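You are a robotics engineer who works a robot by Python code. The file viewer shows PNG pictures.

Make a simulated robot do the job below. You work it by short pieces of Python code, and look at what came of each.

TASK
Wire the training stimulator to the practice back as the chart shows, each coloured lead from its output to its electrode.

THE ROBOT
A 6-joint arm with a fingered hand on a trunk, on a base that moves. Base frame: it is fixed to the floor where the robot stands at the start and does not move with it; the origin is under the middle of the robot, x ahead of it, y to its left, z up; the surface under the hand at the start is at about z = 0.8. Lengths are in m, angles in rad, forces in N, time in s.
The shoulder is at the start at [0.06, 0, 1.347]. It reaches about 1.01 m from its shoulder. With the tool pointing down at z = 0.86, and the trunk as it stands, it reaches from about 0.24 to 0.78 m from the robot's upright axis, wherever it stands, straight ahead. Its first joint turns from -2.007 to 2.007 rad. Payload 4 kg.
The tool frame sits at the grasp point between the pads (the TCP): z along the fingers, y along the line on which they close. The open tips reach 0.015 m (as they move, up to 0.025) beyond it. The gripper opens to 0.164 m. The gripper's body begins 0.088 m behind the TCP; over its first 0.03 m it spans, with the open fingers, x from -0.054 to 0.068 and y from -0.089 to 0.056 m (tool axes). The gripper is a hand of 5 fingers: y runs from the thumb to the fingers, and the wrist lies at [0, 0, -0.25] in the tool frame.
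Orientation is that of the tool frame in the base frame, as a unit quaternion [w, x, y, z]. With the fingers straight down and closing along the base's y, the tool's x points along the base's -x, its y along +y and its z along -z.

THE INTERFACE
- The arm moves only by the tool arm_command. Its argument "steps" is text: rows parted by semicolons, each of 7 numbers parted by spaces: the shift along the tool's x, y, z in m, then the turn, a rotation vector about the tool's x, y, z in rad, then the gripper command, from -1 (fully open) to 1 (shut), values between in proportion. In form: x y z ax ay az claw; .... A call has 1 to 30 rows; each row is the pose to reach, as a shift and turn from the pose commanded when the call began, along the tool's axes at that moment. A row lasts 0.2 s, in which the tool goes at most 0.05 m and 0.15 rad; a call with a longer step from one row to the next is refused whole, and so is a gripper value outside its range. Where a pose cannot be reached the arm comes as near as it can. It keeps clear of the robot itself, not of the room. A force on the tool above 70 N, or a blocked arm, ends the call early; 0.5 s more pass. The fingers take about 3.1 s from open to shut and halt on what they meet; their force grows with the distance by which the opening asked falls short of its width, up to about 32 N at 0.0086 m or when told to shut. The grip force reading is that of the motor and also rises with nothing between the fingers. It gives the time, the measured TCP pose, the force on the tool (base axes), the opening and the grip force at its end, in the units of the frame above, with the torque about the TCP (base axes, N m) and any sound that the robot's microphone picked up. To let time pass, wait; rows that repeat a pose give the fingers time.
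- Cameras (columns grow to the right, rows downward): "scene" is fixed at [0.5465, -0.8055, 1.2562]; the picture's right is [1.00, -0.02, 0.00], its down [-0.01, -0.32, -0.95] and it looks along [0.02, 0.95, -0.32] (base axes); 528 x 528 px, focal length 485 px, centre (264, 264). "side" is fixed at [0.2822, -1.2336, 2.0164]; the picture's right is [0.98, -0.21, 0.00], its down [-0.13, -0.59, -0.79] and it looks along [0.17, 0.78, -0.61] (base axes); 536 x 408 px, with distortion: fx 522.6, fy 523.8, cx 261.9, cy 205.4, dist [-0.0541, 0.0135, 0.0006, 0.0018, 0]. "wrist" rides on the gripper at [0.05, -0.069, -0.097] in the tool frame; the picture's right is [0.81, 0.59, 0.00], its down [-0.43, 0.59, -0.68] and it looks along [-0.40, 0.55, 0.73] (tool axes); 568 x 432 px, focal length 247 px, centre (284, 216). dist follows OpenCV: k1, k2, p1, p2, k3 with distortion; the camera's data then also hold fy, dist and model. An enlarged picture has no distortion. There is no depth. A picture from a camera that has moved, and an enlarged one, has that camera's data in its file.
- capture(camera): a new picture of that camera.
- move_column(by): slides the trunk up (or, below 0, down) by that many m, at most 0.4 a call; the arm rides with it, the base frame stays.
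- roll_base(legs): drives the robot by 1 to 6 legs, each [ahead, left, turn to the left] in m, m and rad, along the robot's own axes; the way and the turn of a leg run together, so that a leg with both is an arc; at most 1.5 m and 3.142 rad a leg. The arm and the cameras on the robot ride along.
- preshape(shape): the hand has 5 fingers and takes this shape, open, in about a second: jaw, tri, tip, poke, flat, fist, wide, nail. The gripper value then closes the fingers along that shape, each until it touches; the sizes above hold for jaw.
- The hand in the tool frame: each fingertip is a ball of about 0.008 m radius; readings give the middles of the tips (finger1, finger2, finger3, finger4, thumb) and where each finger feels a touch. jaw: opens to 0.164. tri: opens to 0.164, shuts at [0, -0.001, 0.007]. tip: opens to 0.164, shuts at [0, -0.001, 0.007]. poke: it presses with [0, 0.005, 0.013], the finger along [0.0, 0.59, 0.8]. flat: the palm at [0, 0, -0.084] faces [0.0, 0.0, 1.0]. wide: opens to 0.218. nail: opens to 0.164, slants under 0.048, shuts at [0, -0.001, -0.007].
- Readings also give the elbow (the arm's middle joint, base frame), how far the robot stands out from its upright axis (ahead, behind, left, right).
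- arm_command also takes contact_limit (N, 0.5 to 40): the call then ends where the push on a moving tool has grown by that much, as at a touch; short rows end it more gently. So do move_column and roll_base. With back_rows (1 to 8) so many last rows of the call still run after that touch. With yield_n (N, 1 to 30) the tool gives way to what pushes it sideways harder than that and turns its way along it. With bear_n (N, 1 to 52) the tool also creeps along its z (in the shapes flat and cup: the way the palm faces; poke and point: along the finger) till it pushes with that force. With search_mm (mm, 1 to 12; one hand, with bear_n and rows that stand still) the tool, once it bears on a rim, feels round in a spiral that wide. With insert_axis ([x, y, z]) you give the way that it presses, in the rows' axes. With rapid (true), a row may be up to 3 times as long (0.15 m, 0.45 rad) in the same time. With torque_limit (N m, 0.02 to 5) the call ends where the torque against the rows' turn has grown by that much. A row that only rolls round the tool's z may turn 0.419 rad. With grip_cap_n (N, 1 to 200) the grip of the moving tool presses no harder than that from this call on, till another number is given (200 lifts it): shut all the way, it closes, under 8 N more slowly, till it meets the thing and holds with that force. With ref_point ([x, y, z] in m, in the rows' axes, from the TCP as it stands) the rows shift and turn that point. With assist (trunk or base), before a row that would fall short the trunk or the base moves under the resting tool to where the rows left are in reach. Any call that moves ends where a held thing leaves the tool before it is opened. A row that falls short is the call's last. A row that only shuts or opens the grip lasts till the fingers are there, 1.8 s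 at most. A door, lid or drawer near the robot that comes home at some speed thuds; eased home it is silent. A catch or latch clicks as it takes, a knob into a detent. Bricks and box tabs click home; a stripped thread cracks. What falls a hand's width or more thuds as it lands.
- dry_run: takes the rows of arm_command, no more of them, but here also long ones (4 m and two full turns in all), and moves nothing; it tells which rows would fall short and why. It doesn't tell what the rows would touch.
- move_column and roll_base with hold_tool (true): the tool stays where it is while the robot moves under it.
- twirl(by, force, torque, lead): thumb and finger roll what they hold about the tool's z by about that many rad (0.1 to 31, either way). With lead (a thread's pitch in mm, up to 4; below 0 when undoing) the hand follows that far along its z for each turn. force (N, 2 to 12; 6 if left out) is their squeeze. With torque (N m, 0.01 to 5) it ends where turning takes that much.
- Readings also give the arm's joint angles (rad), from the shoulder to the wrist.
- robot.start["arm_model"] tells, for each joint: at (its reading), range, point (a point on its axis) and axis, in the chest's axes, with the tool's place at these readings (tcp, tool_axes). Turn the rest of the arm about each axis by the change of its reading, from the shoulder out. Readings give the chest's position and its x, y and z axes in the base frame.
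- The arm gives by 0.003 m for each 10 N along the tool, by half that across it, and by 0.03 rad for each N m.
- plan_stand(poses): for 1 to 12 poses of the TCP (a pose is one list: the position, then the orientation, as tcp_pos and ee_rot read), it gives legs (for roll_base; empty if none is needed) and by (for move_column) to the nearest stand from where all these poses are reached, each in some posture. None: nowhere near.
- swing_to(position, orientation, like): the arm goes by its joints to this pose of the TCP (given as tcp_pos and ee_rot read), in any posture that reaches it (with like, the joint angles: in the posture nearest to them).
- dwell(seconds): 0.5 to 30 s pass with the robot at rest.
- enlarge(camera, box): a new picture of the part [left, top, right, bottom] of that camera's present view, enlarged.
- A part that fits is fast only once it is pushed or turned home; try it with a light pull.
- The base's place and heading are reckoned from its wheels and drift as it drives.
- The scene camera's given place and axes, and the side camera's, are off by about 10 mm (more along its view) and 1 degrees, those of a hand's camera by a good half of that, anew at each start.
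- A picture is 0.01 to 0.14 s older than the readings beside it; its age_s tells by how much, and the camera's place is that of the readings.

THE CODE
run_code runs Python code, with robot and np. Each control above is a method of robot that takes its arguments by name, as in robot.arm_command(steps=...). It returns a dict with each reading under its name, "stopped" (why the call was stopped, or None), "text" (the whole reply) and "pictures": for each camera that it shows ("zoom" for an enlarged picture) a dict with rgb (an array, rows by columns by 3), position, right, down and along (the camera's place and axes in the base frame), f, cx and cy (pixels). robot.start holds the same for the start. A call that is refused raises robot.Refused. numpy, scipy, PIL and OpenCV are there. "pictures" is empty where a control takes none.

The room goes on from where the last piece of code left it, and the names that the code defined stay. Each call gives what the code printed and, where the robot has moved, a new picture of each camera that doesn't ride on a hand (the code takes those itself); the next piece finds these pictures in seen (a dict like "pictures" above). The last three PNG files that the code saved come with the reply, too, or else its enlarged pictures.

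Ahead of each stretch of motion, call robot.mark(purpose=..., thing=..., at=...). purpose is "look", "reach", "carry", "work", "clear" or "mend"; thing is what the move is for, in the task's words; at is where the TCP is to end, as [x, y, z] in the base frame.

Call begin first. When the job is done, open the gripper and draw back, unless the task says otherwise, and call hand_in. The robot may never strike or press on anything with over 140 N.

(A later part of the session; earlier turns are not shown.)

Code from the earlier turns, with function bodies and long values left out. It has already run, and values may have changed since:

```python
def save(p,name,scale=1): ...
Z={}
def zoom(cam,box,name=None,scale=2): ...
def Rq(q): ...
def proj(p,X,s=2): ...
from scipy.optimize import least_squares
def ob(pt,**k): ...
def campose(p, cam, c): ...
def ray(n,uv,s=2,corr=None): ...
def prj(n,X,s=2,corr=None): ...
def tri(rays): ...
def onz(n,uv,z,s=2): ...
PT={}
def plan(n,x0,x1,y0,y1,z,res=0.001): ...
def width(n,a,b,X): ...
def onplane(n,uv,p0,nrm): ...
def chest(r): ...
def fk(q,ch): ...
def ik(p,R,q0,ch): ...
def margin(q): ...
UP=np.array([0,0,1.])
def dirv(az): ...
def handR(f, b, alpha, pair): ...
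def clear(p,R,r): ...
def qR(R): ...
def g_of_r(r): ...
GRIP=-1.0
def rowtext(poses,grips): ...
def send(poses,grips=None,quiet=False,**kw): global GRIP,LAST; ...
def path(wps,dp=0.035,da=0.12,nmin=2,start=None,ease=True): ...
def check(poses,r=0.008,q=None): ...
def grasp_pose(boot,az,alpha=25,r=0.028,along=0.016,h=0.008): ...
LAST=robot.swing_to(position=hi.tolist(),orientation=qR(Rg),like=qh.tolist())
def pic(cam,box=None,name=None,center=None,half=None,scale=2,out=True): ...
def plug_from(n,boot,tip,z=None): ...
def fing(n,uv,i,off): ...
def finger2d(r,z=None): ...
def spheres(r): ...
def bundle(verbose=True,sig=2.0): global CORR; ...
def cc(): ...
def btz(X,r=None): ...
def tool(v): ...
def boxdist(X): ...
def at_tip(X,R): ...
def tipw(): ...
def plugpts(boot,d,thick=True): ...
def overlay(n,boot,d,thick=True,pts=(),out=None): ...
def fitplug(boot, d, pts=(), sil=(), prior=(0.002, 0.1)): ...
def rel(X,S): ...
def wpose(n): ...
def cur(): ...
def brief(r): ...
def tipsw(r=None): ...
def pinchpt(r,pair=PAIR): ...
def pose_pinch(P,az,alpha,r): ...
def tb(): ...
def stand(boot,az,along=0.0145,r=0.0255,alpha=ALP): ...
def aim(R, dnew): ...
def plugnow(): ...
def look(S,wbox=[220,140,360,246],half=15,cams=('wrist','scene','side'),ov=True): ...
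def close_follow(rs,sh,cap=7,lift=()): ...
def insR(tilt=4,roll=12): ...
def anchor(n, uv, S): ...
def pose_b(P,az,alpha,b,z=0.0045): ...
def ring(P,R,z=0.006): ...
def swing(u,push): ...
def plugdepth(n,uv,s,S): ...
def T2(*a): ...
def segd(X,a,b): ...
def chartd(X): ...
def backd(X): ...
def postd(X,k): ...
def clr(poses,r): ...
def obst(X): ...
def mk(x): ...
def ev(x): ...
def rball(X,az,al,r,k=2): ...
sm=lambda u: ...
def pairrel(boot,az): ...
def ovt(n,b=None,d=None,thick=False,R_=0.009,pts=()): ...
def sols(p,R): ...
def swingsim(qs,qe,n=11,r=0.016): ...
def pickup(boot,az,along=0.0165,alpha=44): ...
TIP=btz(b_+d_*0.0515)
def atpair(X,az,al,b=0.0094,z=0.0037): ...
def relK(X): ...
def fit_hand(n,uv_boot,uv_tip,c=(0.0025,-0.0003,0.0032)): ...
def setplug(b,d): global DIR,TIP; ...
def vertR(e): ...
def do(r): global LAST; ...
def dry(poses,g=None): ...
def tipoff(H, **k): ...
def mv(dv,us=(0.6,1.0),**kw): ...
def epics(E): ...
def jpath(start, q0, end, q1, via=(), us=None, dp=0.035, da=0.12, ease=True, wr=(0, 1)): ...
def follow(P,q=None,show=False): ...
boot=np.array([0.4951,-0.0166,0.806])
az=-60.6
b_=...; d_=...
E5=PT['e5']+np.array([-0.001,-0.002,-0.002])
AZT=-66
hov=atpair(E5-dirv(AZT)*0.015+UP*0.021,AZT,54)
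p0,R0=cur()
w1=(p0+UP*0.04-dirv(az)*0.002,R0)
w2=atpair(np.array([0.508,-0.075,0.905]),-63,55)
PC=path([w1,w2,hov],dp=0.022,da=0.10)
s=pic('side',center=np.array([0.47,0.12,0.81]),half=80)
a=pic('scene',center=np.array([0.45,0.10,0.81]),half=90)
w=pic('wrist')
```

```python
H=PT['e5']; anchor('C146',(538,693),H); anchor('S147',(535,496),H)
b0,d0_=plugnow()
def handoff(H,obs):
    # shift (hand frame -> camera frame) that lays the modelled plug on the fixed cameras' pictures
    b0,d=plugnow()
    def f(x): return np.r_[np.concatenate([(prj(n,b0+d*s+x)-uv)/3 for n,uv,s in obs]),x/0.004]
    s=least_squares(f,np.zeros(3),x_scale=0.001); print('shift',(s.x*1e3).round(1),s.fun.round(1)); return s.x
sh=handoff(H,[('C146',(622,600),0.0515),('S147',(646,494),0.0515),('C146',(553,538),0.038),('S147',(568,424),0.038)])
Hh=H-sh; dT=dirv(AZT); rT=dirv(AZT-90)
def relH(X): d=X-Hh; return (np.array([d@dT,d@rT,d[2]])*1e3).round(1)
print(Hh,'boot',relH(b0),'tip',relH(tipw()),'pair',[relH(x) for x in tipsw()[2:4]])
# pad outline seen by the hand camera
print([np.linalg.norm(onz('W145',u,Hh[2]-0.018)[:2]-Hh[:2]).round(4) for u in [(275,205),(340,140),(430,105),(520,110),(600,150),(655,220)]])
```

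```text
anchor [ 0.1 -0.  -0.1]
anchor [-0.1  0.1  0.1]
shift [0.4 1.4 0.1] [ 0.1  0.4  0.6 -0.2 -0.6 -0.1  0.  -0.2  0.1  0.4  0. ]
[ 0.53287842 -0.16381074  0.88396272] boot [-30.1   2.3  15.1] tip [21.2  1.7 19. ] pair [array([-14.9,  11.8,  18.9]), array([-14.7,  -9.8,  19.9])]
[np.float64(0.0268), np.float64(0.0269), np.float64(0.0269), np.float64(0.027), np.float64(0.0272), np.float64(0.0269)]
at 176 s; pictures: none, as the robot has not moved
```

```python
TR=[(-15,12,54),(-15,8,50),(-15,4.5,45),(-15.3,2,40),(-15.6,0.2,35),(-16,-1,31)]
PT_=[atpair(Hh+dT*x/1e3+UP*y/1e3-rT*0.0006,AZT,al) for x,y,al in TR]
robot.mark(purpose='work',thing='blue lead, thin plug (seat it deeper in the fingers)',at=PT_[-1][0].round(3).tolist())
send(PT_,GRIP,contact_limit=10); tb(); print([relH(x) for x in tipsw()])
w=pic('wrist',box=[190,130,380,274]); a=pic('scene',center=PT['e5']+UP*0.01,half=28); print(w,a)
```

```text
stopped: None {'time': 178.1, 'tcp_pos': [0.5263, -0.1487, 0.8927], 'ft_force': [0.3, 1.3, 2.1], 'finger_gap': 0.0214, 'grip_force': 7.3, 'joint angles': [-0.122, 1.234, 0.0, 1.915, -1.866, 1.033, -1.246]}
  tips [[0.0112, -0.003, 0.0029], [0.0069, 0.0088, 0.0032], [-0.0058, 0.0131, 0.0039], [-0.0132, -0.0068, 0.0037], [0.0002, -0.0135, 0.0033]] {'touch': [[0.0077, -0.0021, 0.0067], [0.0043, 0.0046, 0.0041], [-0.0046, 0.008, 0.0031], [-0.009, -0.004, 0.0037], None]}
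tips btz [[-11.6, 0.6, 2.9], [-3.8, 10.5, 3.2], [9.6, 10.7, 3.9], [10.5, -10.5, 3.7], [-4.4, -12.8, 3.3]]
touch btz [[-8.0, 0.4, 6.7], [-2.7, 5.7, 4.1], [6.8, 6.2, 3.1], [7.3, -6.6, 3.7], None]
[array([-5.6, -0.6, 16.7]), array([-9.4,  9.2,  9.9]), array([-15.7,   9.3,  -2. ]), array([-16.2, -11.9,  -2.7]), array([ -8.9, -14. ,  10.3])]
W151 C152
at 178 s; pictures: scene, side, W151.png, C152.png
```

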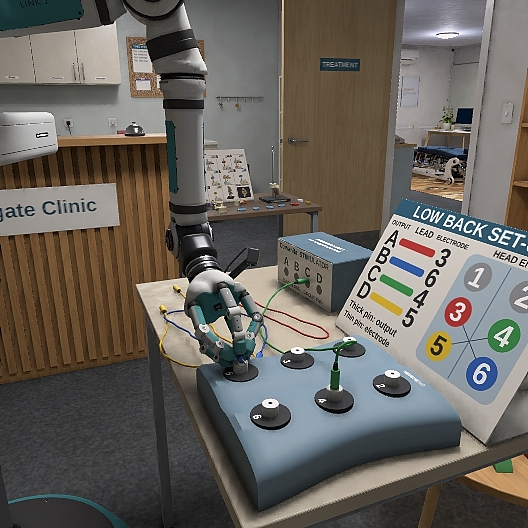

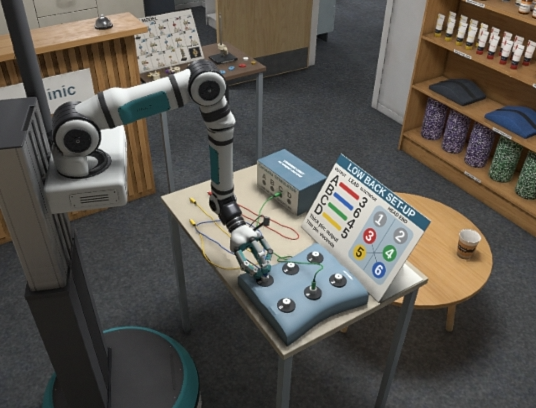

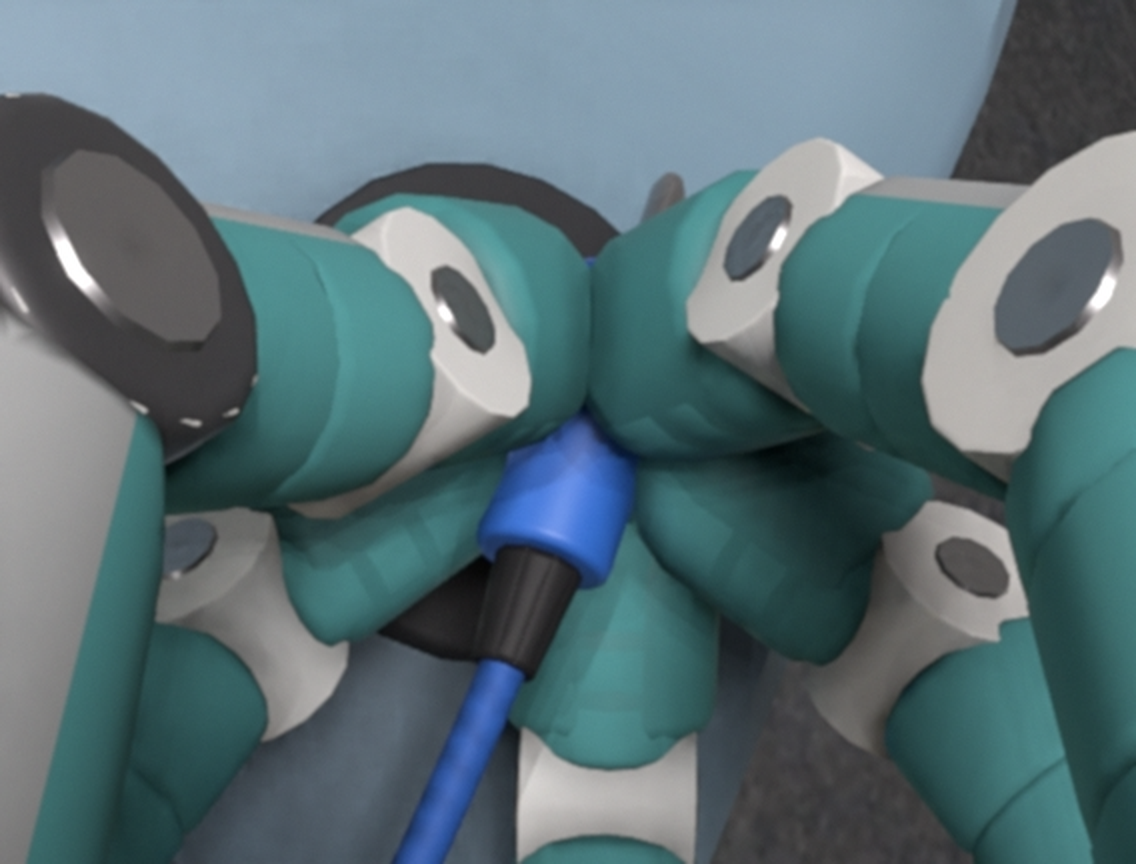

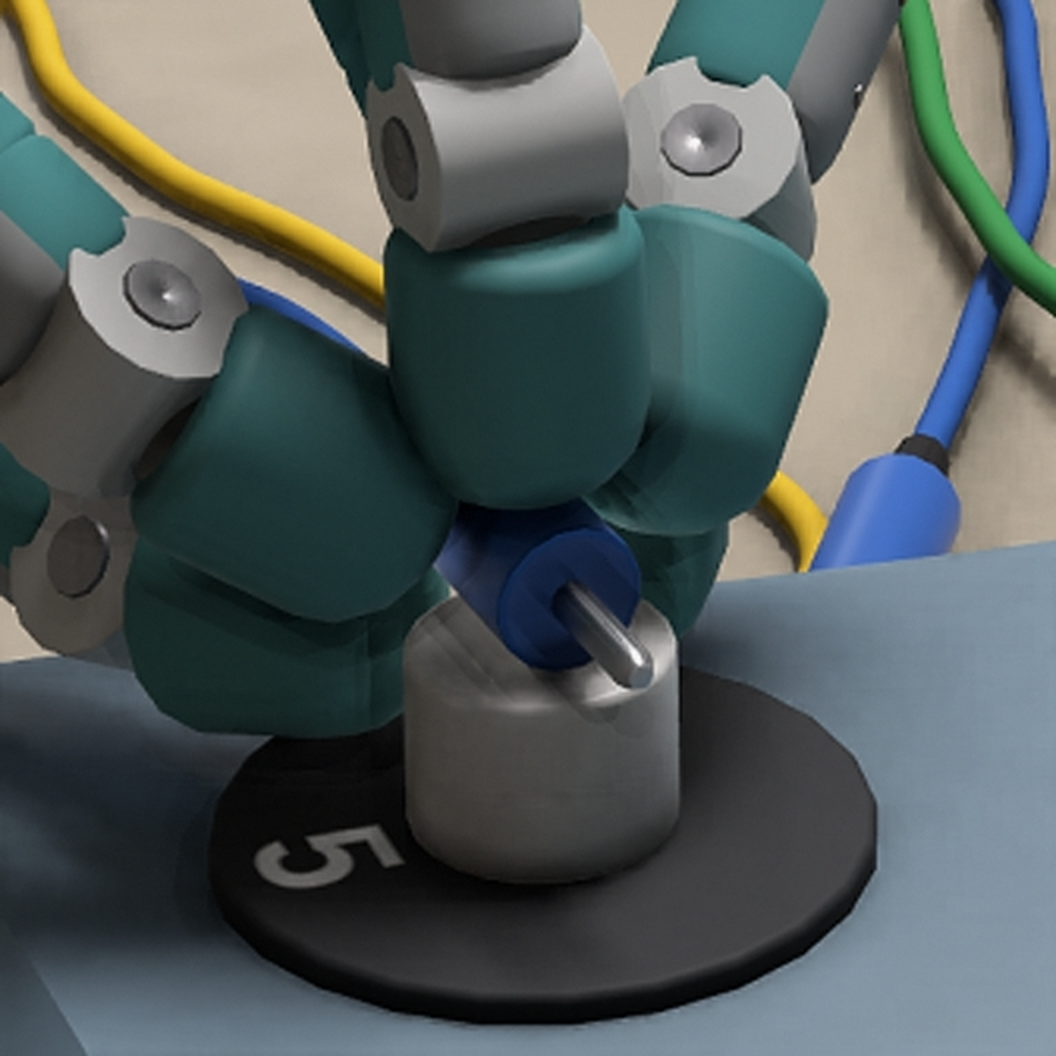

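```python
p,R=cur()
send([(p,R)],[1.0],grip_cap_n=16)
robot.mark(purpose='carry',thing='blue lead, thin plug',at=(PT['e6']+UP*0.05).round(3).tolist())
send([(p+UP*h+dT*f_,R) for h,f_ in ((0.003,-0.0005),(0.011,-0.0005),(0.024,0.002),(0.034,0.008))],1.0,grip_cap_n=24); tb()
w=pic('wrist',box=[190,150,380,294]); a=pic('scene',center=tipw(),half=28); s=pic('side',center=tipw(),half=18); print(w,a,s)
```

```text
stopped: None {'time': 178.8, 'tcp_pos': [0.5261, -0.1483, 0.8929], 'ft_force': [-1.0, 1.9, 3.3], 'finger_gap': 0.0212, 'grip_force': 15.9, 'joint angles': [-0.124, 1.234, 0.0, 1.915, -1.866, 1.035, -1.246]}
  tips [[0.0112, -0.003, 0.0029], [0.0062, 0.0081, 0.0026], [-0.0057, 0.0121, 0.0039], [-0.0128, -0.0078, 0.0043], [-0.0002, -0.0118, 0.0029]] {'mean force': [-0.58, 0.75, 2.86], 'touch': [[0.0079, -0.0028, 0.0084], [0.0036, 0.0045, 0.0023], [-0.0058, 0.0073, 0.0051], [-0.0079, -0.0041, 0.0038], [-0.0017, -0.0073, 0.0039]]}
stopped: None {'time': 180.1, 'tcp_pos': [0.5304, -0.1565, 0.9258], 'ft_force': [0.2, 0.0, -0.3], 'finger_gap': 0.0208, 'grip_force': 17.2, 'joint angles': [-0.101, 1.138, 0.0, 1.979, -1.868, 1.021, -1.283]}
  tips [[0.0077, -0.0029, 0.0019], [0.0058, 0.0079, 0.0022], [-0.0046, 0.0115, 0.0031], [-0.0113, -0.0073, 0.0026], [0.0003, -0.0109, 0.0026]] {'touch': [[0.0031, -0.0021, 0.0025], [0.0021, 0.0041, 0.0015], [-0.0042, 0.0072, 0.003], [-0.0071, -0.0041, 0.0029], [-0.0015, -0.0059, 0.0023]]}
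tips btz [[-8.2, -0.4, 1.9], [-3.1, 9.3, 2.2], [7.9, 9.5, 3.1], [8.5, -10.4, 2.6], [-3.7, -10.3, 2.6]]
touch btz [[-3.6, -1.0, 2.5], [-0.7, 4.5, 1.5], [6.2, 5.5, 3.0], [5.5, -6.1, 2.9], [-0.4, -6.1, 2.3]]
W153 C154 S155
at 180 s; pictures: scene, side, W153.png, C154.png, S155.png
```

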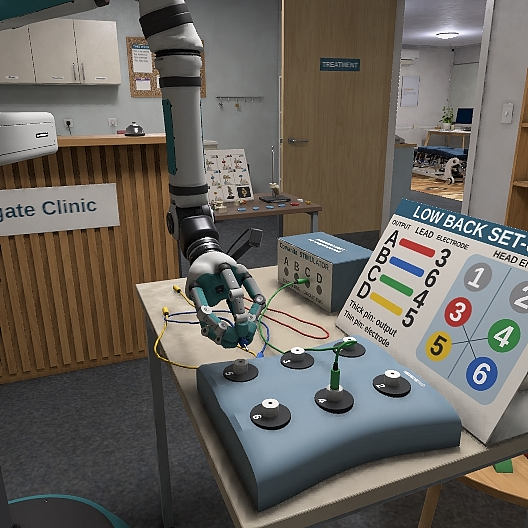

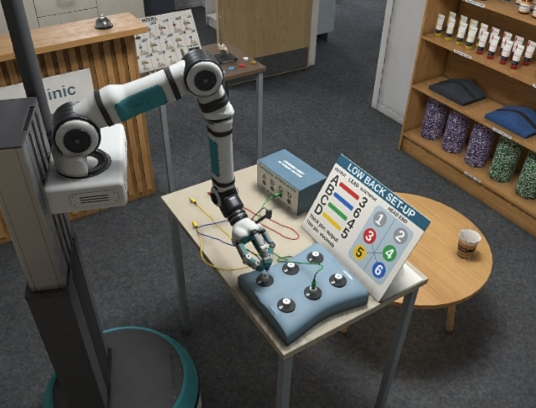

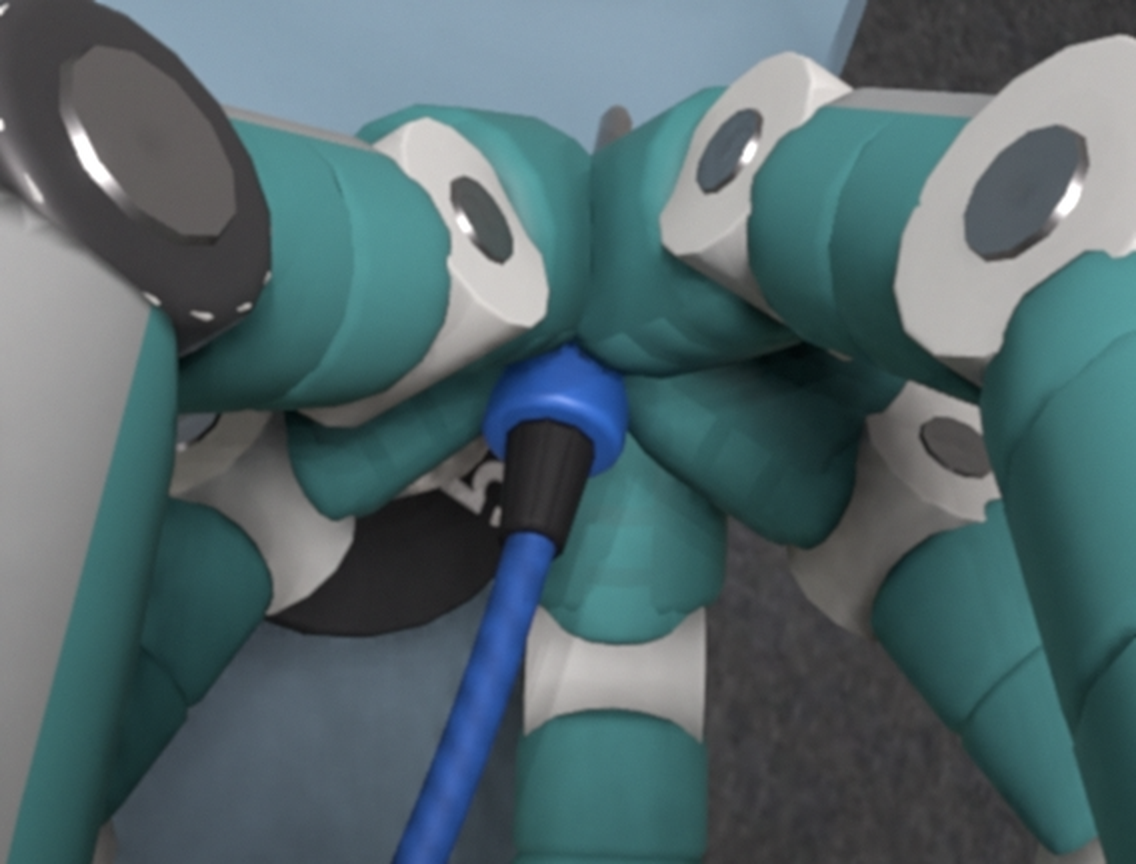

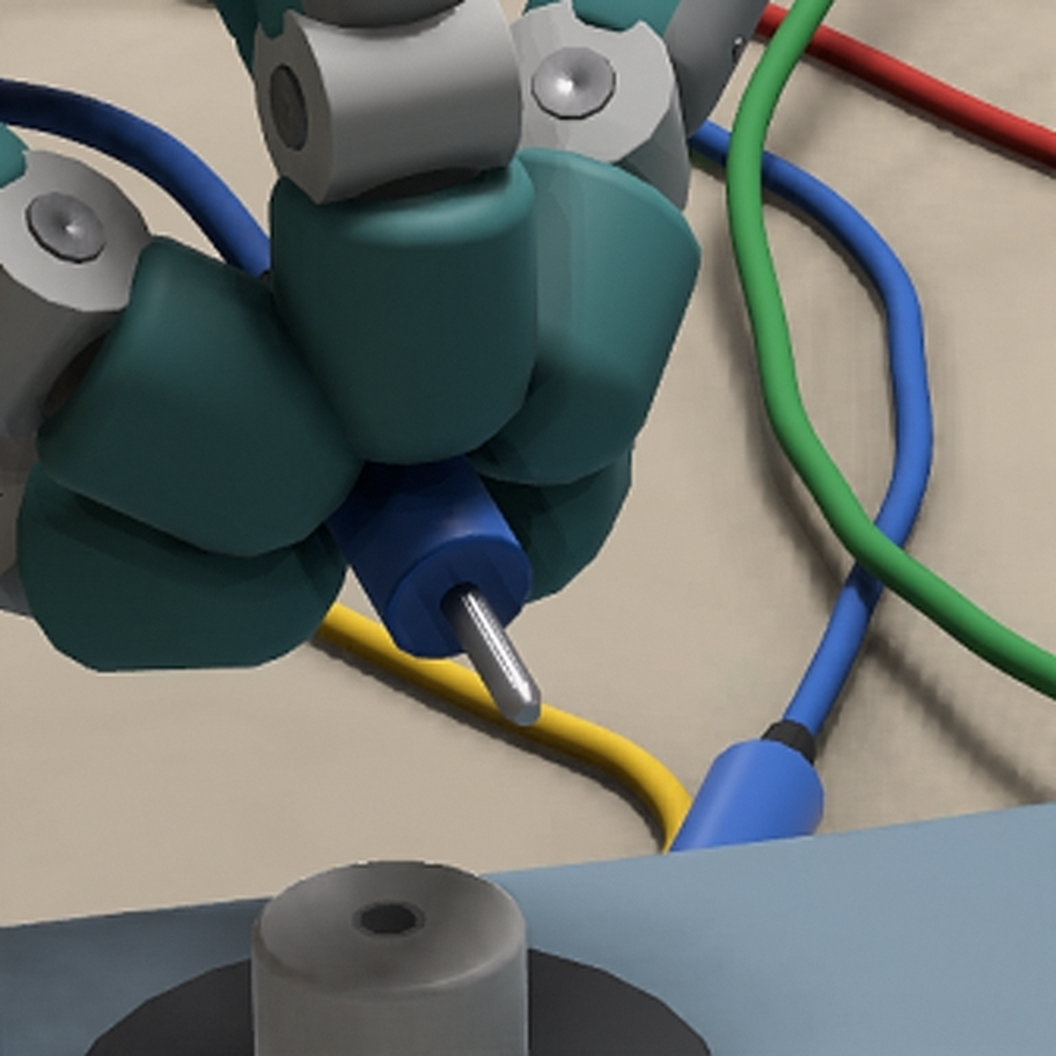

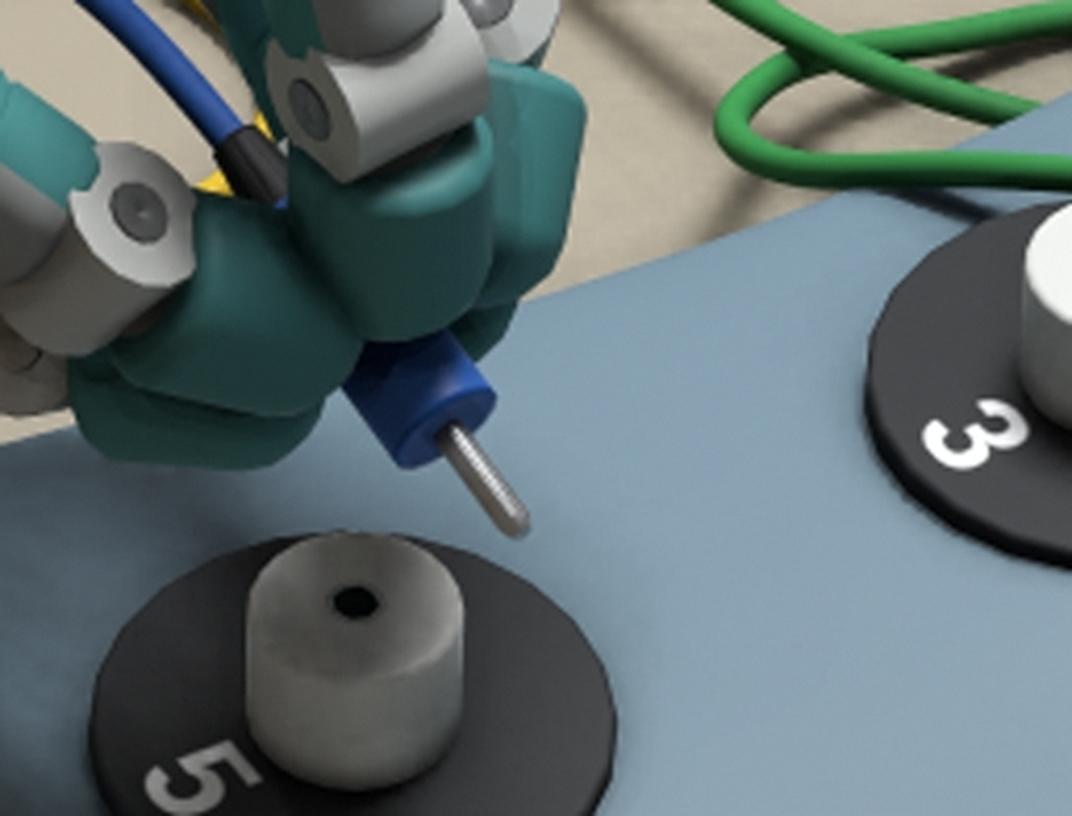

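```python
b_,d_=fit_hand('W153',(530,541),(616,108),c=(0.001,-0.0004,0.0025)); setplug(b_,d_)
for n in ('C154','S155'): Z[n]=dict(Z[n]); Z[n]['position']=Z[n]['position']-sh
b_,d_=fitplug(b_,d_,pts=[('W153',(530,541),0),('W153',(616,108),0.0515),('C154',(524,713),0.0515),('C154',(461,597),0.038),('S155',(521,529),0.0515),('S155',(447,427),0.038),('S155',(236,140),0)],prior=(0.005,0.3)); setplug(b_,d_)
ch=chest(LAST); E=PT['e6']
for e in (-20,0,15,30,45,60): print('insert',e,[q.round(2).tolist() for q in sols(*at_tip(E,vertR(e)))])
```

```text
res [-0.  -0.3 -0.2  0.2] boot [ 0.006  -0.0008 -0.0164] tip [-0.0067 -0.0006  0.0335] grip at 0.0195
TIP [-0.0067 -0.0006  0.0335] DIR [-0.246  0.003  0.969] alpha 14.2
res [-2.9  1.4  0.2 -5.4  0.1  0.5  2.5 -0.  -0.1  1.5 -0.1 -0.3  1.5 -0.8
 -0.5  1.1 -0.3 -0.   1.7 -0.2  0.2 -0.3 -0.1 -0.3  0.  -0.1]
TIP [-0.0059  0.0013  0.0341] DIR [-0.262  0.011  0.965] alpha 15.2
insert -20 [[0.5, 0.97, 0.0, 1.76, -2.96, -0.15, 1.55], [0.5, 0.97, 0.0, 1.76, 0.18, 0.15, -1.59]]
insert 0 [[0.54, 0.98, 0.0, 1.73, -2.57, -0.23, 0.79], [0.54, 0.98, 0.0, 1.73, 0.58, 0.23, -2.35]]
insert 15 [[0.57, 0.99, 0.0, 1.69, -2.52, -0.32, 0.47], [0.57, 0.99, 0.0, 1.69, 0.62, 0.32, -2.67]]
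insert 30 [[0.59, 1.02, 0.0, 1.64, -2.55, -0.42, 0.23], [0.59, 1.02, 0.0, 1.64, 0.59, 0.42, -2.91]]
insert 45 [[0.6, 1.04, 0.0, 1.57, -2.61, -0.53, 0.03], [0.6, 1.04, 0.0, 1.57, 0.53, 0.53, -3.11]]
insert 60 [[0.6, 1.07, 0.0, 1.5, -2.68, -0.63, -0.15], [0.6, 1.07, 0.0, 1.5, 0.46, 0.63, 2.99]]
at 180 s; pictures: none, as the robot has not moved
```

```python
p0,R0=cur(); qn=np.array(LAST['joint angles']); q0,_=ik(p0,R0,qn,ch)
Eh=E+np.array([-0.001,-0.0022,-0.0012])
hv=at_tip(Eh+UP*0.012,vertR(35)); q1=[q for q in sols(*hv) if q[5]<0][0]
P=jpath((p0,R0),q0,hv,q1,via=[np.array([0.552,-0.205,0.958]),hv[0]+np.array([-0.003,0.012,0.022])],wr=(0,0.9),dp=0.02)
follow(P,show=True); clr(P,0.012); print([round(float(min(postd((p+R@tool(TIP))[None],k)[0] for k in ('e5','e6'))),3) for p,R in P]); dry(P)
```

```text
[ 0.534 -0.159  0.929] [-0.09  1.12  0.    1.98 -1.88  0.99 -1.26]
[ 0.536 -0.163  0.933] [-0.06  1.07  0.    2.01 -1.91  0.93 -1.2 ]
[ 0.538 -0.168  0.939] [-0.02  1.02  0.    2.04 -1.94  0.85 -1.12]
[ 0.54  -0.173  0.943] [ 0.02  0.98  0.    2.06 -1.98  0.78 -1.05]
[ 0.543 -0.178  0.948] [ 0.07  0.94  0.    2.07 -2.02  0.7  -0.97]
[ 0.545 -0.184  0.952] [ 0.11  0.9   0.    2.08 -2.06  0.62 -0.89]
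[ 0.547 -0.19   0.955] [ 0.16  0.87  0.    2.09 -2.09  0.54 -0.81]
[ 0.549 -0.196  0.957] [ 0.2   0.85  0.    2.08 -2.13  0.45 -0.73]
[ 0.551 -0.203  0.958] [ 0.25  0.83  0.    2.07 -2.18  0.37 -0.65]
[ 0.553 -0.21   0.958] [ 0.3   0.82  0.    2.05 -2.22  0.28 -0.56]
[ 0.556 -0.218  0.958] [ 0.35  0.82  0.    2.03 -2.26  0.19 -0.47]
[ 0.558 -0.227  0.957] [ 0.39  0.82  0.    1.99 -2.31  0.1  -0.38]
[ 0.56  -0.236  0.957] [ 0.44  0.83  0.    1.95 -2.36 -0.   -0.27]
[ 0.562 -0.246  0.956] [ 0.49  0.85  0.    1.9  -2.41 -0.11 -0.18]
[ 0.564 -0.255  0.954] [ 0.53  0.87  0.    1.84 -2.46 -0.21 -0.07]
[ 0.566 -0.263  0.952] [ 0.56  0.9   0.    1.77 -2.51 -0.33  0.04]
[ 0.568 -0.269  0.947] [ 0.59  0.94  0.    1.69 -2.57 -0.45  0.16]
[ 0.569 -0.274  0.936] [ 0.6   0.98  0.    1.65 -2.58 -0.47  0.17]
[ 0.57  -0.276  0.93 ] [ 0.6   1.    0.    1.63 -2.58 -0.47  0.17]
rows 19 margin 0.28 step 0.12 [ 0.6   1.    0.    1.63 -2.58 -0.47  0.17]
{'e5': (np.float64(23.6), 0), 'e6': (np.float64(27.8), 18)}
[0.036, 0.04, 0.045, 0.05, 0.055, 0.059, 0.063, 0.065, 0.061, 0.056, 0.052, 0.047, 0.042, 0.038, 0.035, 0.033, 0.028, 0.017, 0.011]
every row is in reach
fingertips at the last pose, as now bent (base frame): [[0.561, -0.282, 0.925], [0.56, -0.272, 0.927], [0.569, -0.264, 0.929], [0.58, -0.28, 0.929], [0.571, -0.287, 0.927]]
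at 180 s; pictures: scene, side
```

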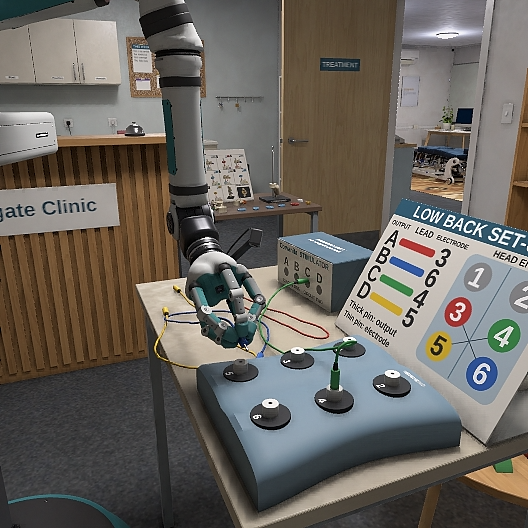

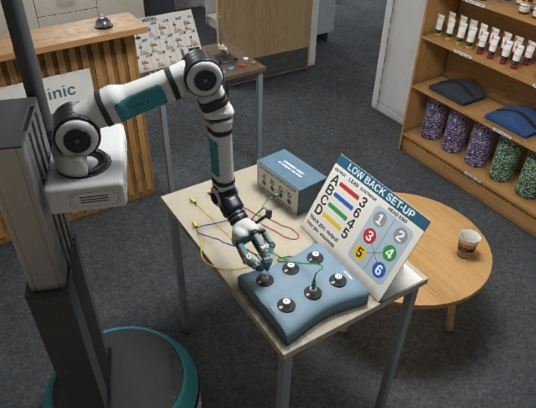

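```python
send(P[:10],1.0); tb()
s=pic('side',center=np.array([0.45,0.08,0.81]),half=80); a=pic('scene',center=np.array([0.43,0.08,0.81]),half=80); print(s,a)
```

```text
stopped: None {'time': 182.6, 'tcp_pos': [0.5505, -0.2116, 0.9581], 'ft_force': [0.7, -0.1, -0.3], 'finger_gap': 0.0202, 'grip_force': 16.3, 'joint angles': [0.307, 0.817, 0.0, 2.061, -2.239, 0.279, -0.548]}
  tips [[0.0077, -0.0029, 0.0019], [0.0058, 0.0079, 0.0022], [-0.0046, 0.0115, 0.0031], [-0.0113, -0.0067, 0.0043], [-0.0002, -0.01, 0.0019]] {'touch': [[0.0028, -0.0024, 0.0039], [0.0028, 0.0044, 0.0019], [-0.004, 0.0073, 0.0024], [-0.0065, -0.0036, 0.0034], [-0.0011, -0.0051, 0.0038]]}
tips btz [[-8.2, -0.4, 1.9], [-3.1, 9.3, 2.2], [7.9, 9.5, 3.1], [8.7, -9.9, 4.3], [-2.9, -9.6, 1.9]]
touch btz [[-3.4, -1.4, 3.9], [-1.3, 5.0, 1.9], [6.1, 5.7, 2.4], [5.1, -5.4, 3.4], [-0.5, -5.2, 3.8]]
S156 C157
at 184 s; pictures: scene, side, S156.png, C157.png
```

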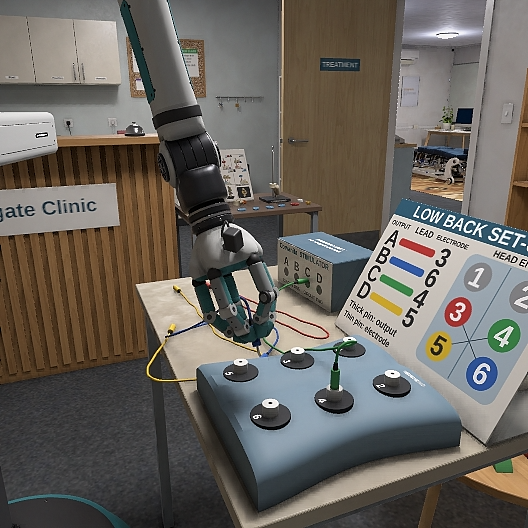

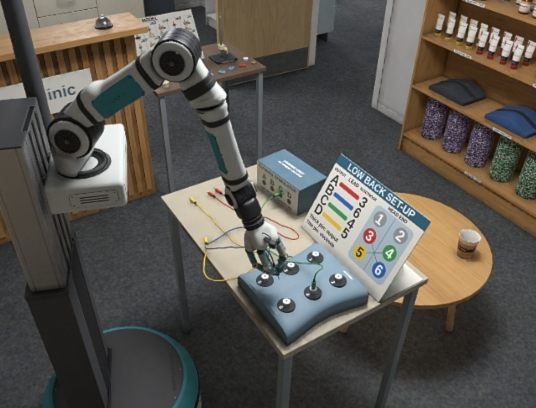

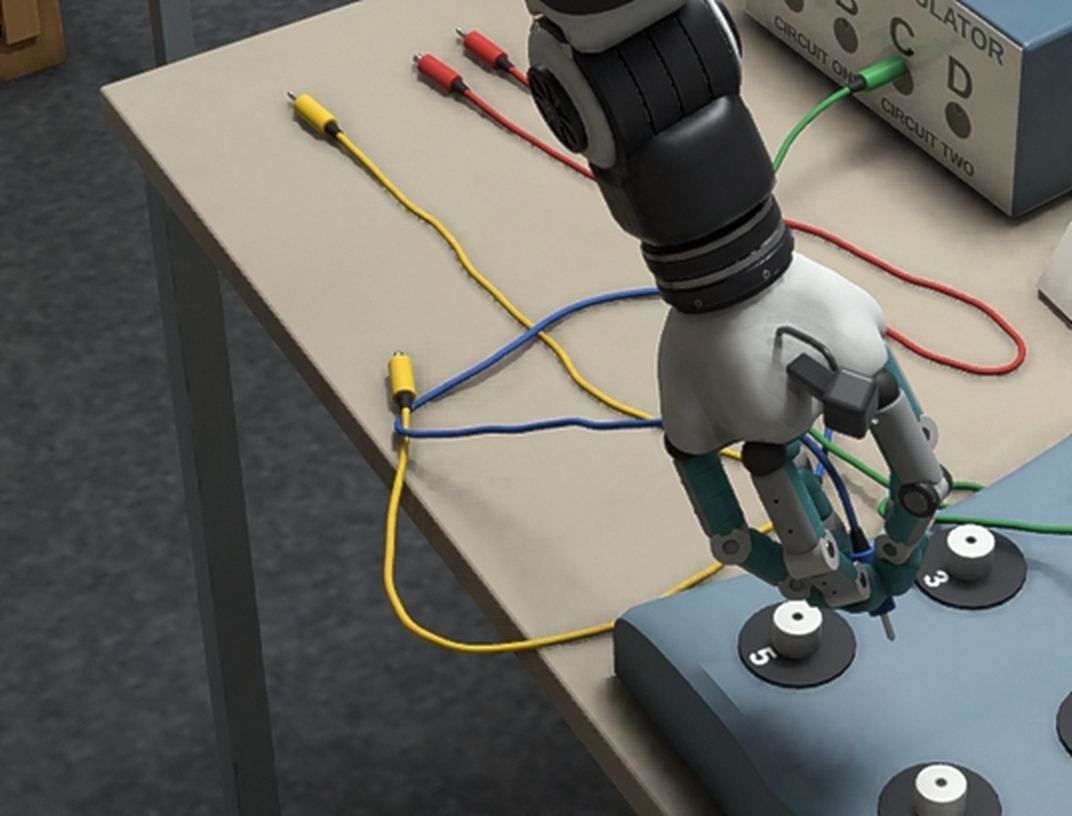

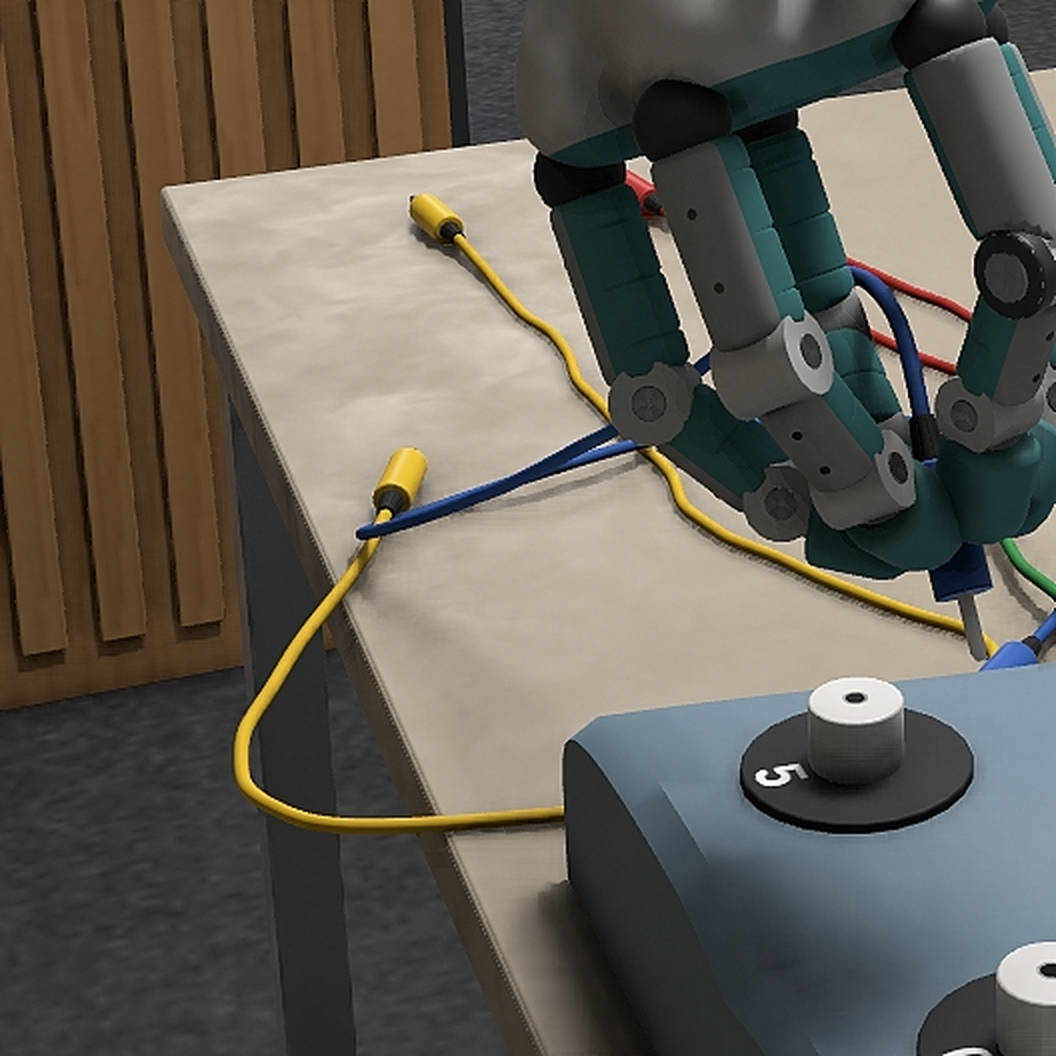

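```python
for k,(u,v) in {'boot':((405,405),(388,512)),'front':((400,359),(410,455)),'hook':((398,428),(360,533)),'loop':((400,610),(245,790))}.items(): print(k,T2(('S156',u),('C157',v)).round(3))
E0=onz('S156',(103,89),0.8); E1=onz('S156',(675,816),0.8); print('edge',E0.round(3),E1.round(3),onz('C157',(163,187),0.8).round(3),onz('C157',(540,1050),0.8).round(3))
ed=(E1-E0)/np.linalg.norm(E1-E0); en=np.cross(UP,ed); 
def inside(X): return float((X-E0)@en)
print(inside(T2(('S156',(405,405)),('C157',(388,512)))),inside(T2(('S156',(398,428)),('C157',(360,533)))),inside(PT['e6']))
```

```text
boot [0.384 0.099 0.806]
front [0.386 0.131 0.81 ]
hook [0.379 0.08  0.809]
loop [ 0.364 -0.029  0.786]
edge [0.248 0.41  0.8  ] [ 0.471 -0.194  0.8  ] [0.247 0.413 0.8  ] [ 0.459 -0.173  0.8  ]
0.020270037384698 0.008348608368827214 0.06868353503255287
at 184 s; pictures: none, as the robot has not moved
```

```python
p0,R0=cur()
PD=path([(np.array([0.635,-0.165,1.005]),R0),(np.array([0.735,-0.050,1.02]),R0)],dp=0.022); follow(PD,show=True); clr(PD,0.012)
robot.mark(purpose='mend',thing='yellow lead (draw it back from the table edge with the blue cord)',at=PD[-1][0].round(3).tolist())
send(PD,1.0); tb()
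s=pic('side',center=np.array([0.47,0.05,0.81]),half=70); a=pic('scene',center=np.array([0.46,0.05,0.81]),half=80); print(s,a)
```

```text
[ 0.561 -0.209  0.964] [ 0.29  0.81  0.    2.04 -2.14  0.27 -0.64]
[ 0.578 -0.201  0.975] [ 0.26  0.8   0.    2.01 -1.95  0.26 -0.81]
[ 0.598 -0.19   0.988] [ 0.23  0.79  0.    1.97 -1.71  0.26 -1.02]
[ 0.617 -0.178  0.999] [ 0.19  0.78  0.    1.92 -1.5   0.27 -1.21]
[ 0.635 -0.165  1.005] [ 0.16  0.79  0.    1.87 -1.34  0.29 -1.35]
[ 0.653 -0.15   1.009] [ 0.13  0.81  0.    1.82 -1.21  0.31 -1.45]
[ 0.67  -0.133  1.013] [ 0.09  0.82  0.    1.77 -1.11  0.35 -1.53]
[ 0.687 -0.115  1.016] [ 0.06  0.84  0.    1.71 -1.02  0.38 -1.59]
[ 0.704 -0.095  1.018] [ 0.02  0.87  0.    1.66 -0.95  0.42 -1.63]
[ 0.719 -0.074  1.019] [-0.02  0.89  0.    1.59 -0.89  0.46 -1.66]
[ 0.73  -0.058  1.02 ] [-0.05  0.91  0.    1.55 -0.85  0.48 -1.68]
[ 0.735 -0.05   1.02 ] [-0.06  0.93  0.    1.53 -0.83  0.5  -1.69]
rows 12 margin 0.53 step 0.24 [-0.06  0.93  0.    1.53 -0.83  0.5  -1.69]
{}
stopped: None {'time': 189.8, 'tcp_pos': [0.7344, -0.0462, 1.0206], 'ft_force': [-0.7, 0.1, -0.1], 'finger_gap': 0.0198, 'grip_force': 16.9, 'joint angles': [-0.059, 0.916, 0.0, 1.538, -0.831, 0.497, -1.688]}
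  tips [[0.0077, -0.0034, 0.0007], [0.0058, 0.0079, 0.0022], [-0.004, 0.0115, 0.0028], [-0.0113, -0.0067, 0.0043], [-0.0002, -0.01, 0.0019]] {'touch': [[0.0027, -0.0017, 0.0034], [0.0024, 0.005, 0.002], [-0.0045, 0.0076, 0.0034], [-0.007, -0.004, 0.0029], [-0.0003, -0.005, 0.003]]}
tips btz [[-8.4, -0.9, 0.7], [-3.1, 9.3, 2.2], [7.4, 9.7, 2.8], [8.7, -9.9, 4.3], [-2.9, -9.6, 1.9]]
touch btz [[-3.1, -0.8, 3.4], [-0.7, 5.5, 2.0], [6.6, 5.8, 3.4], [5.4, -6.0, 2.9], [-1.3, -4.8, 3.0]]
S158 C159
at 191 s; pictures: scene, side, S158.png, C159.png
```

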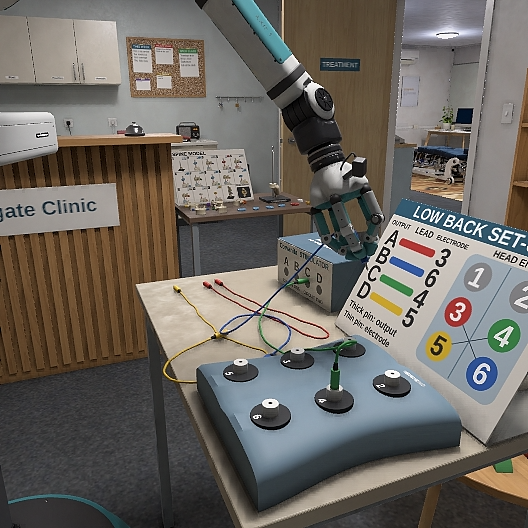

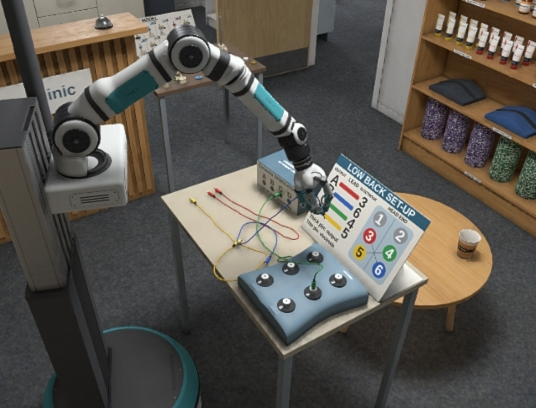

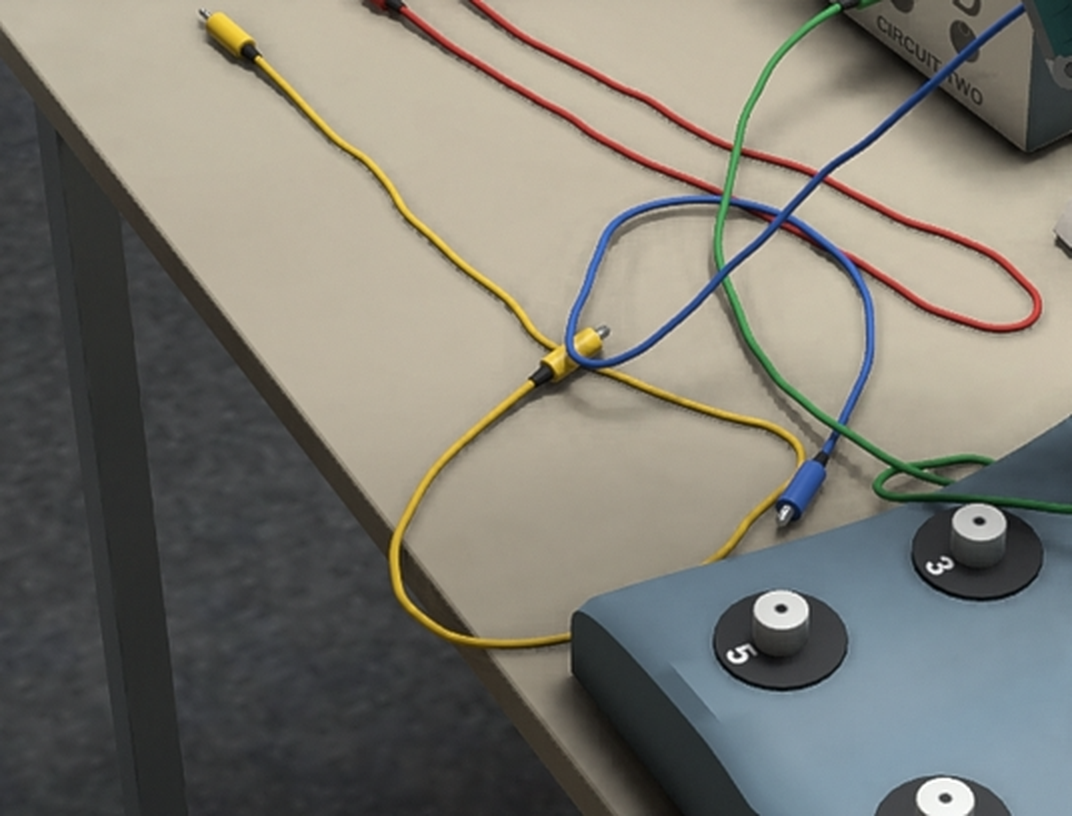

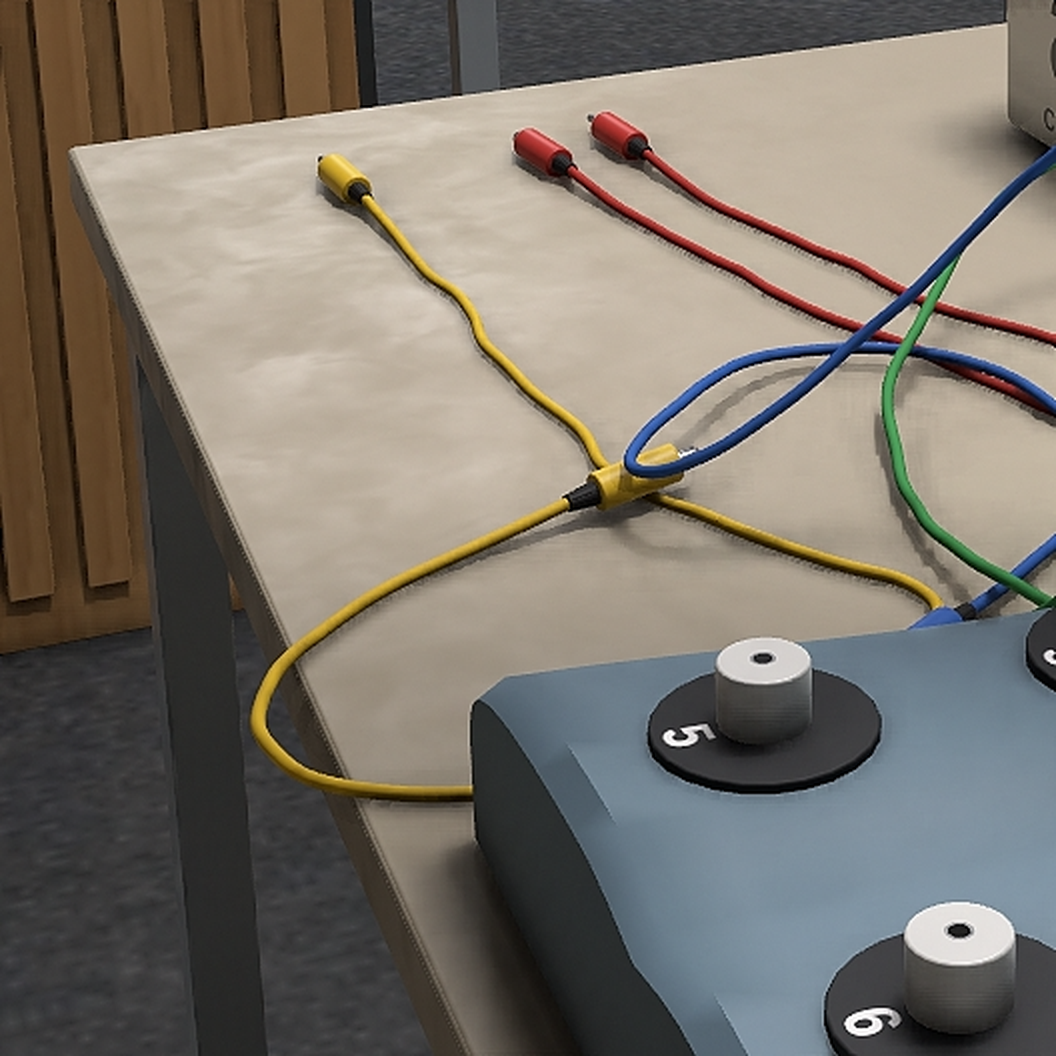

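```python
p0,R0=cur(); qn=np.array(LAST['joint angles']); q0,_=ik(p0,R0,qn,ch)
P=jpath((p0,R0),q0,hv,q1,via=[np.array([0.635,-0.16,1.015]),np.array([0.580,-0.245,0.985]),hv[0]+np.array([0.0,0.004,0.020])],wr=(0,0.85),dp=0.028)
follow(P,show=True); clr(P,0.012); print([round(float(segd((p+R@tool(TIP))[None],PT['e4'],PT['e4']+[0.02,0.03,0.09])[0]),3) for p,R in P]); dry(P)
```

```text
[ 0.726 -0.056  1.02 ] [-0.05  0.9   0.    1.58 -0.91  0.46 -1.6 ]
[ 0.711 -0.071  1.02 ] [-0.02  0.86  0.    1.67 -1.04  0.39 -1.46]
[ 0.693 -0.09   1.019] [ 0.03  0.82  0.    1.77 -1.21  0.3  -1.29]
[ 0.675 -0.11   1.019] [ 0.1   0.78  0.    1.84 -1.37  0.2  -1.11]
[ 0.659 -0.13   1.017] [ 0.17  0.76  0.    1.89 -1.54  0.11 -0.93]
[ 0.642 -0.151  1.016] [ 0.25  0.74  0.    1.93 -1.71  0.01 -0.75]
[ 0.627 -0.171  1.014] [ 0.32  0.74  0.    1.93 -1.88 -0.08 -0.57]
[ 0.612 -0.193  1.009] [ 0.4   0.75  0.    1.92 -2.04 -0.17 -0.4 ]
[ 0.598 -0.214  1.001] [ 0.47  0.77  0.    1.89 -2.2  -0.26 -0.23]
[ 0.585 -0.235  0.991] [ 0.52  0.81  0.    1.83 -2.37 -0.35 -0.05]
[ 0.576 -0.254  0.977] [ 0.56  0.87  0.    1.74 -2.55 -0.45  0.15]
[ 0.57  -0.27   0.957] [ 0.59  0.93  0.    1.69 -2.58 -0.47  0.17]
[ 0.57  -0.275  0.939] [ 0.6   0.98  0.    1.65 -2.58 -0.47  0.17]
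[ 0.57  -0.276  0.93 ] [ 0.6   1.    0.    1.63 -2.58 -0.47  0.17]
rows 14 margin 0.28 step 0.19 [ 0.6   1.    0.    1.63 -2.58 -0.47  0.17]
{'e6': (np.float64(27.8), 13)}
[0.147, 0.129, 0.107, 0.087, 0.07, 0.058, 0.055, 0.062, 0.073, 0.086, 0.097, 0.101, 0.098, 0.097]
every row is in reach
fingertips at the last pose, as now bent (base frame): [[0.564, -0.281, 0.927], [0.562, -0.271, 0.927], [0.57, -0.263, 0.929], [0.582, -0.279, 0.928], [0.573, -0.285, 0.927]]
at 197 s; pictures: scene, side
```

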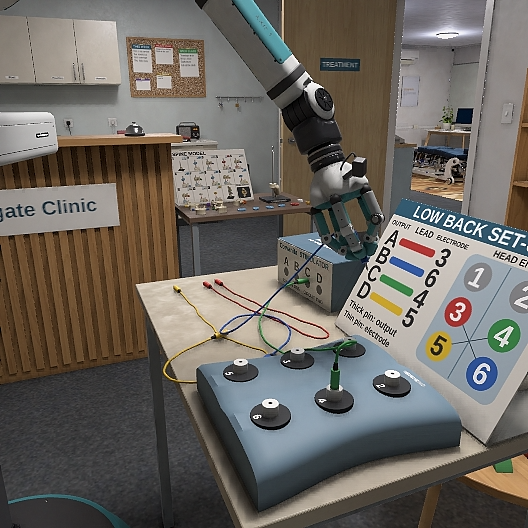

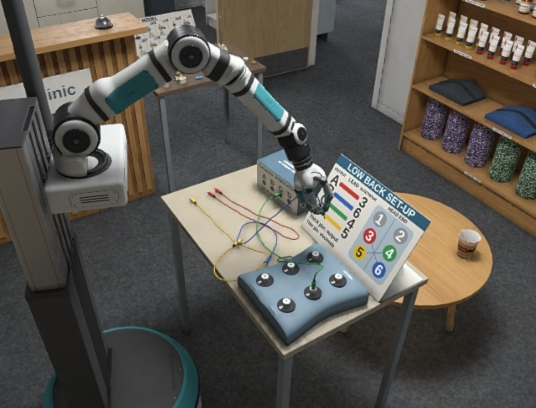

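```python
robot.mark(purpose='carry',thing='blue lead, thin plug',at=hv[0].round(3).tolist())
send(P,1.0); tb()
def epics2(E,hc=24):
    w=pic('wrist',box=[230,120,380,234]); a=pic('scene',center=E+UP*0.015,half=hc); s=pic('side',center=E+UP*0.01,half=14); print(w,a,s)
    for n in (w,a,s): print(n,'tip',prj(n,tipw()).round(0),'hole',prj(n,E).round(0))
epics2(E,28)
```

```text
stopped: None {'time': 200.9, 'tcp_pos': [0.57, -0.2776, 0.9313], 'ft_force': [-0.4, 0.0, 0.2], 'finger_gap': 0.0196, 'grip_force': 16.5, 'joint angles': [0.604, 0.998, 0.0, 1.627, -2.58, -0.48, 0.169]}
  tips [[0.0072, -0.0029, 0.0014], [0.0058, 0.0079, 0.0022], [-0.004, 0.0115, 0.0028], [-0.0113, -0.0067, 0.0043], [-0.0002, -0.01, 0.0019]] {'touch': [[0.0036, -0.002, 0.0021], [0.0025, 0.0036, 0.0019], [-0.0039, 0.007, 0.0031], [-0.0078, -0.0039, 0.0032], [-0.0006, -0.0053, 0.0026]]}
tips btz [[-7.7, -0.5, 1.4], [-3.1, 9.3, 2.2], [7.4, 9.7, 2.8], [8.7, -9.9, 4.3], [-2.9, -9.6, 1.9]]
touch btz [[-4.0, -0.8, 2.1], [-1.3, 4.2, 1.9], [5.9, 5.5, 3.1], [6.2, -6.1, 3.2], [-1.1, -5.2, 2.6]]
W160 C161 S162
W160 tip [490. 378.] hole [529. 329.]
C161 tip [546. 619.] hole [533. 715.]
S162 tip [541. 437.] hole [518. 480.]
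at 201 s; pictures: scene, side, W160.png, C161.png, S162.png
```

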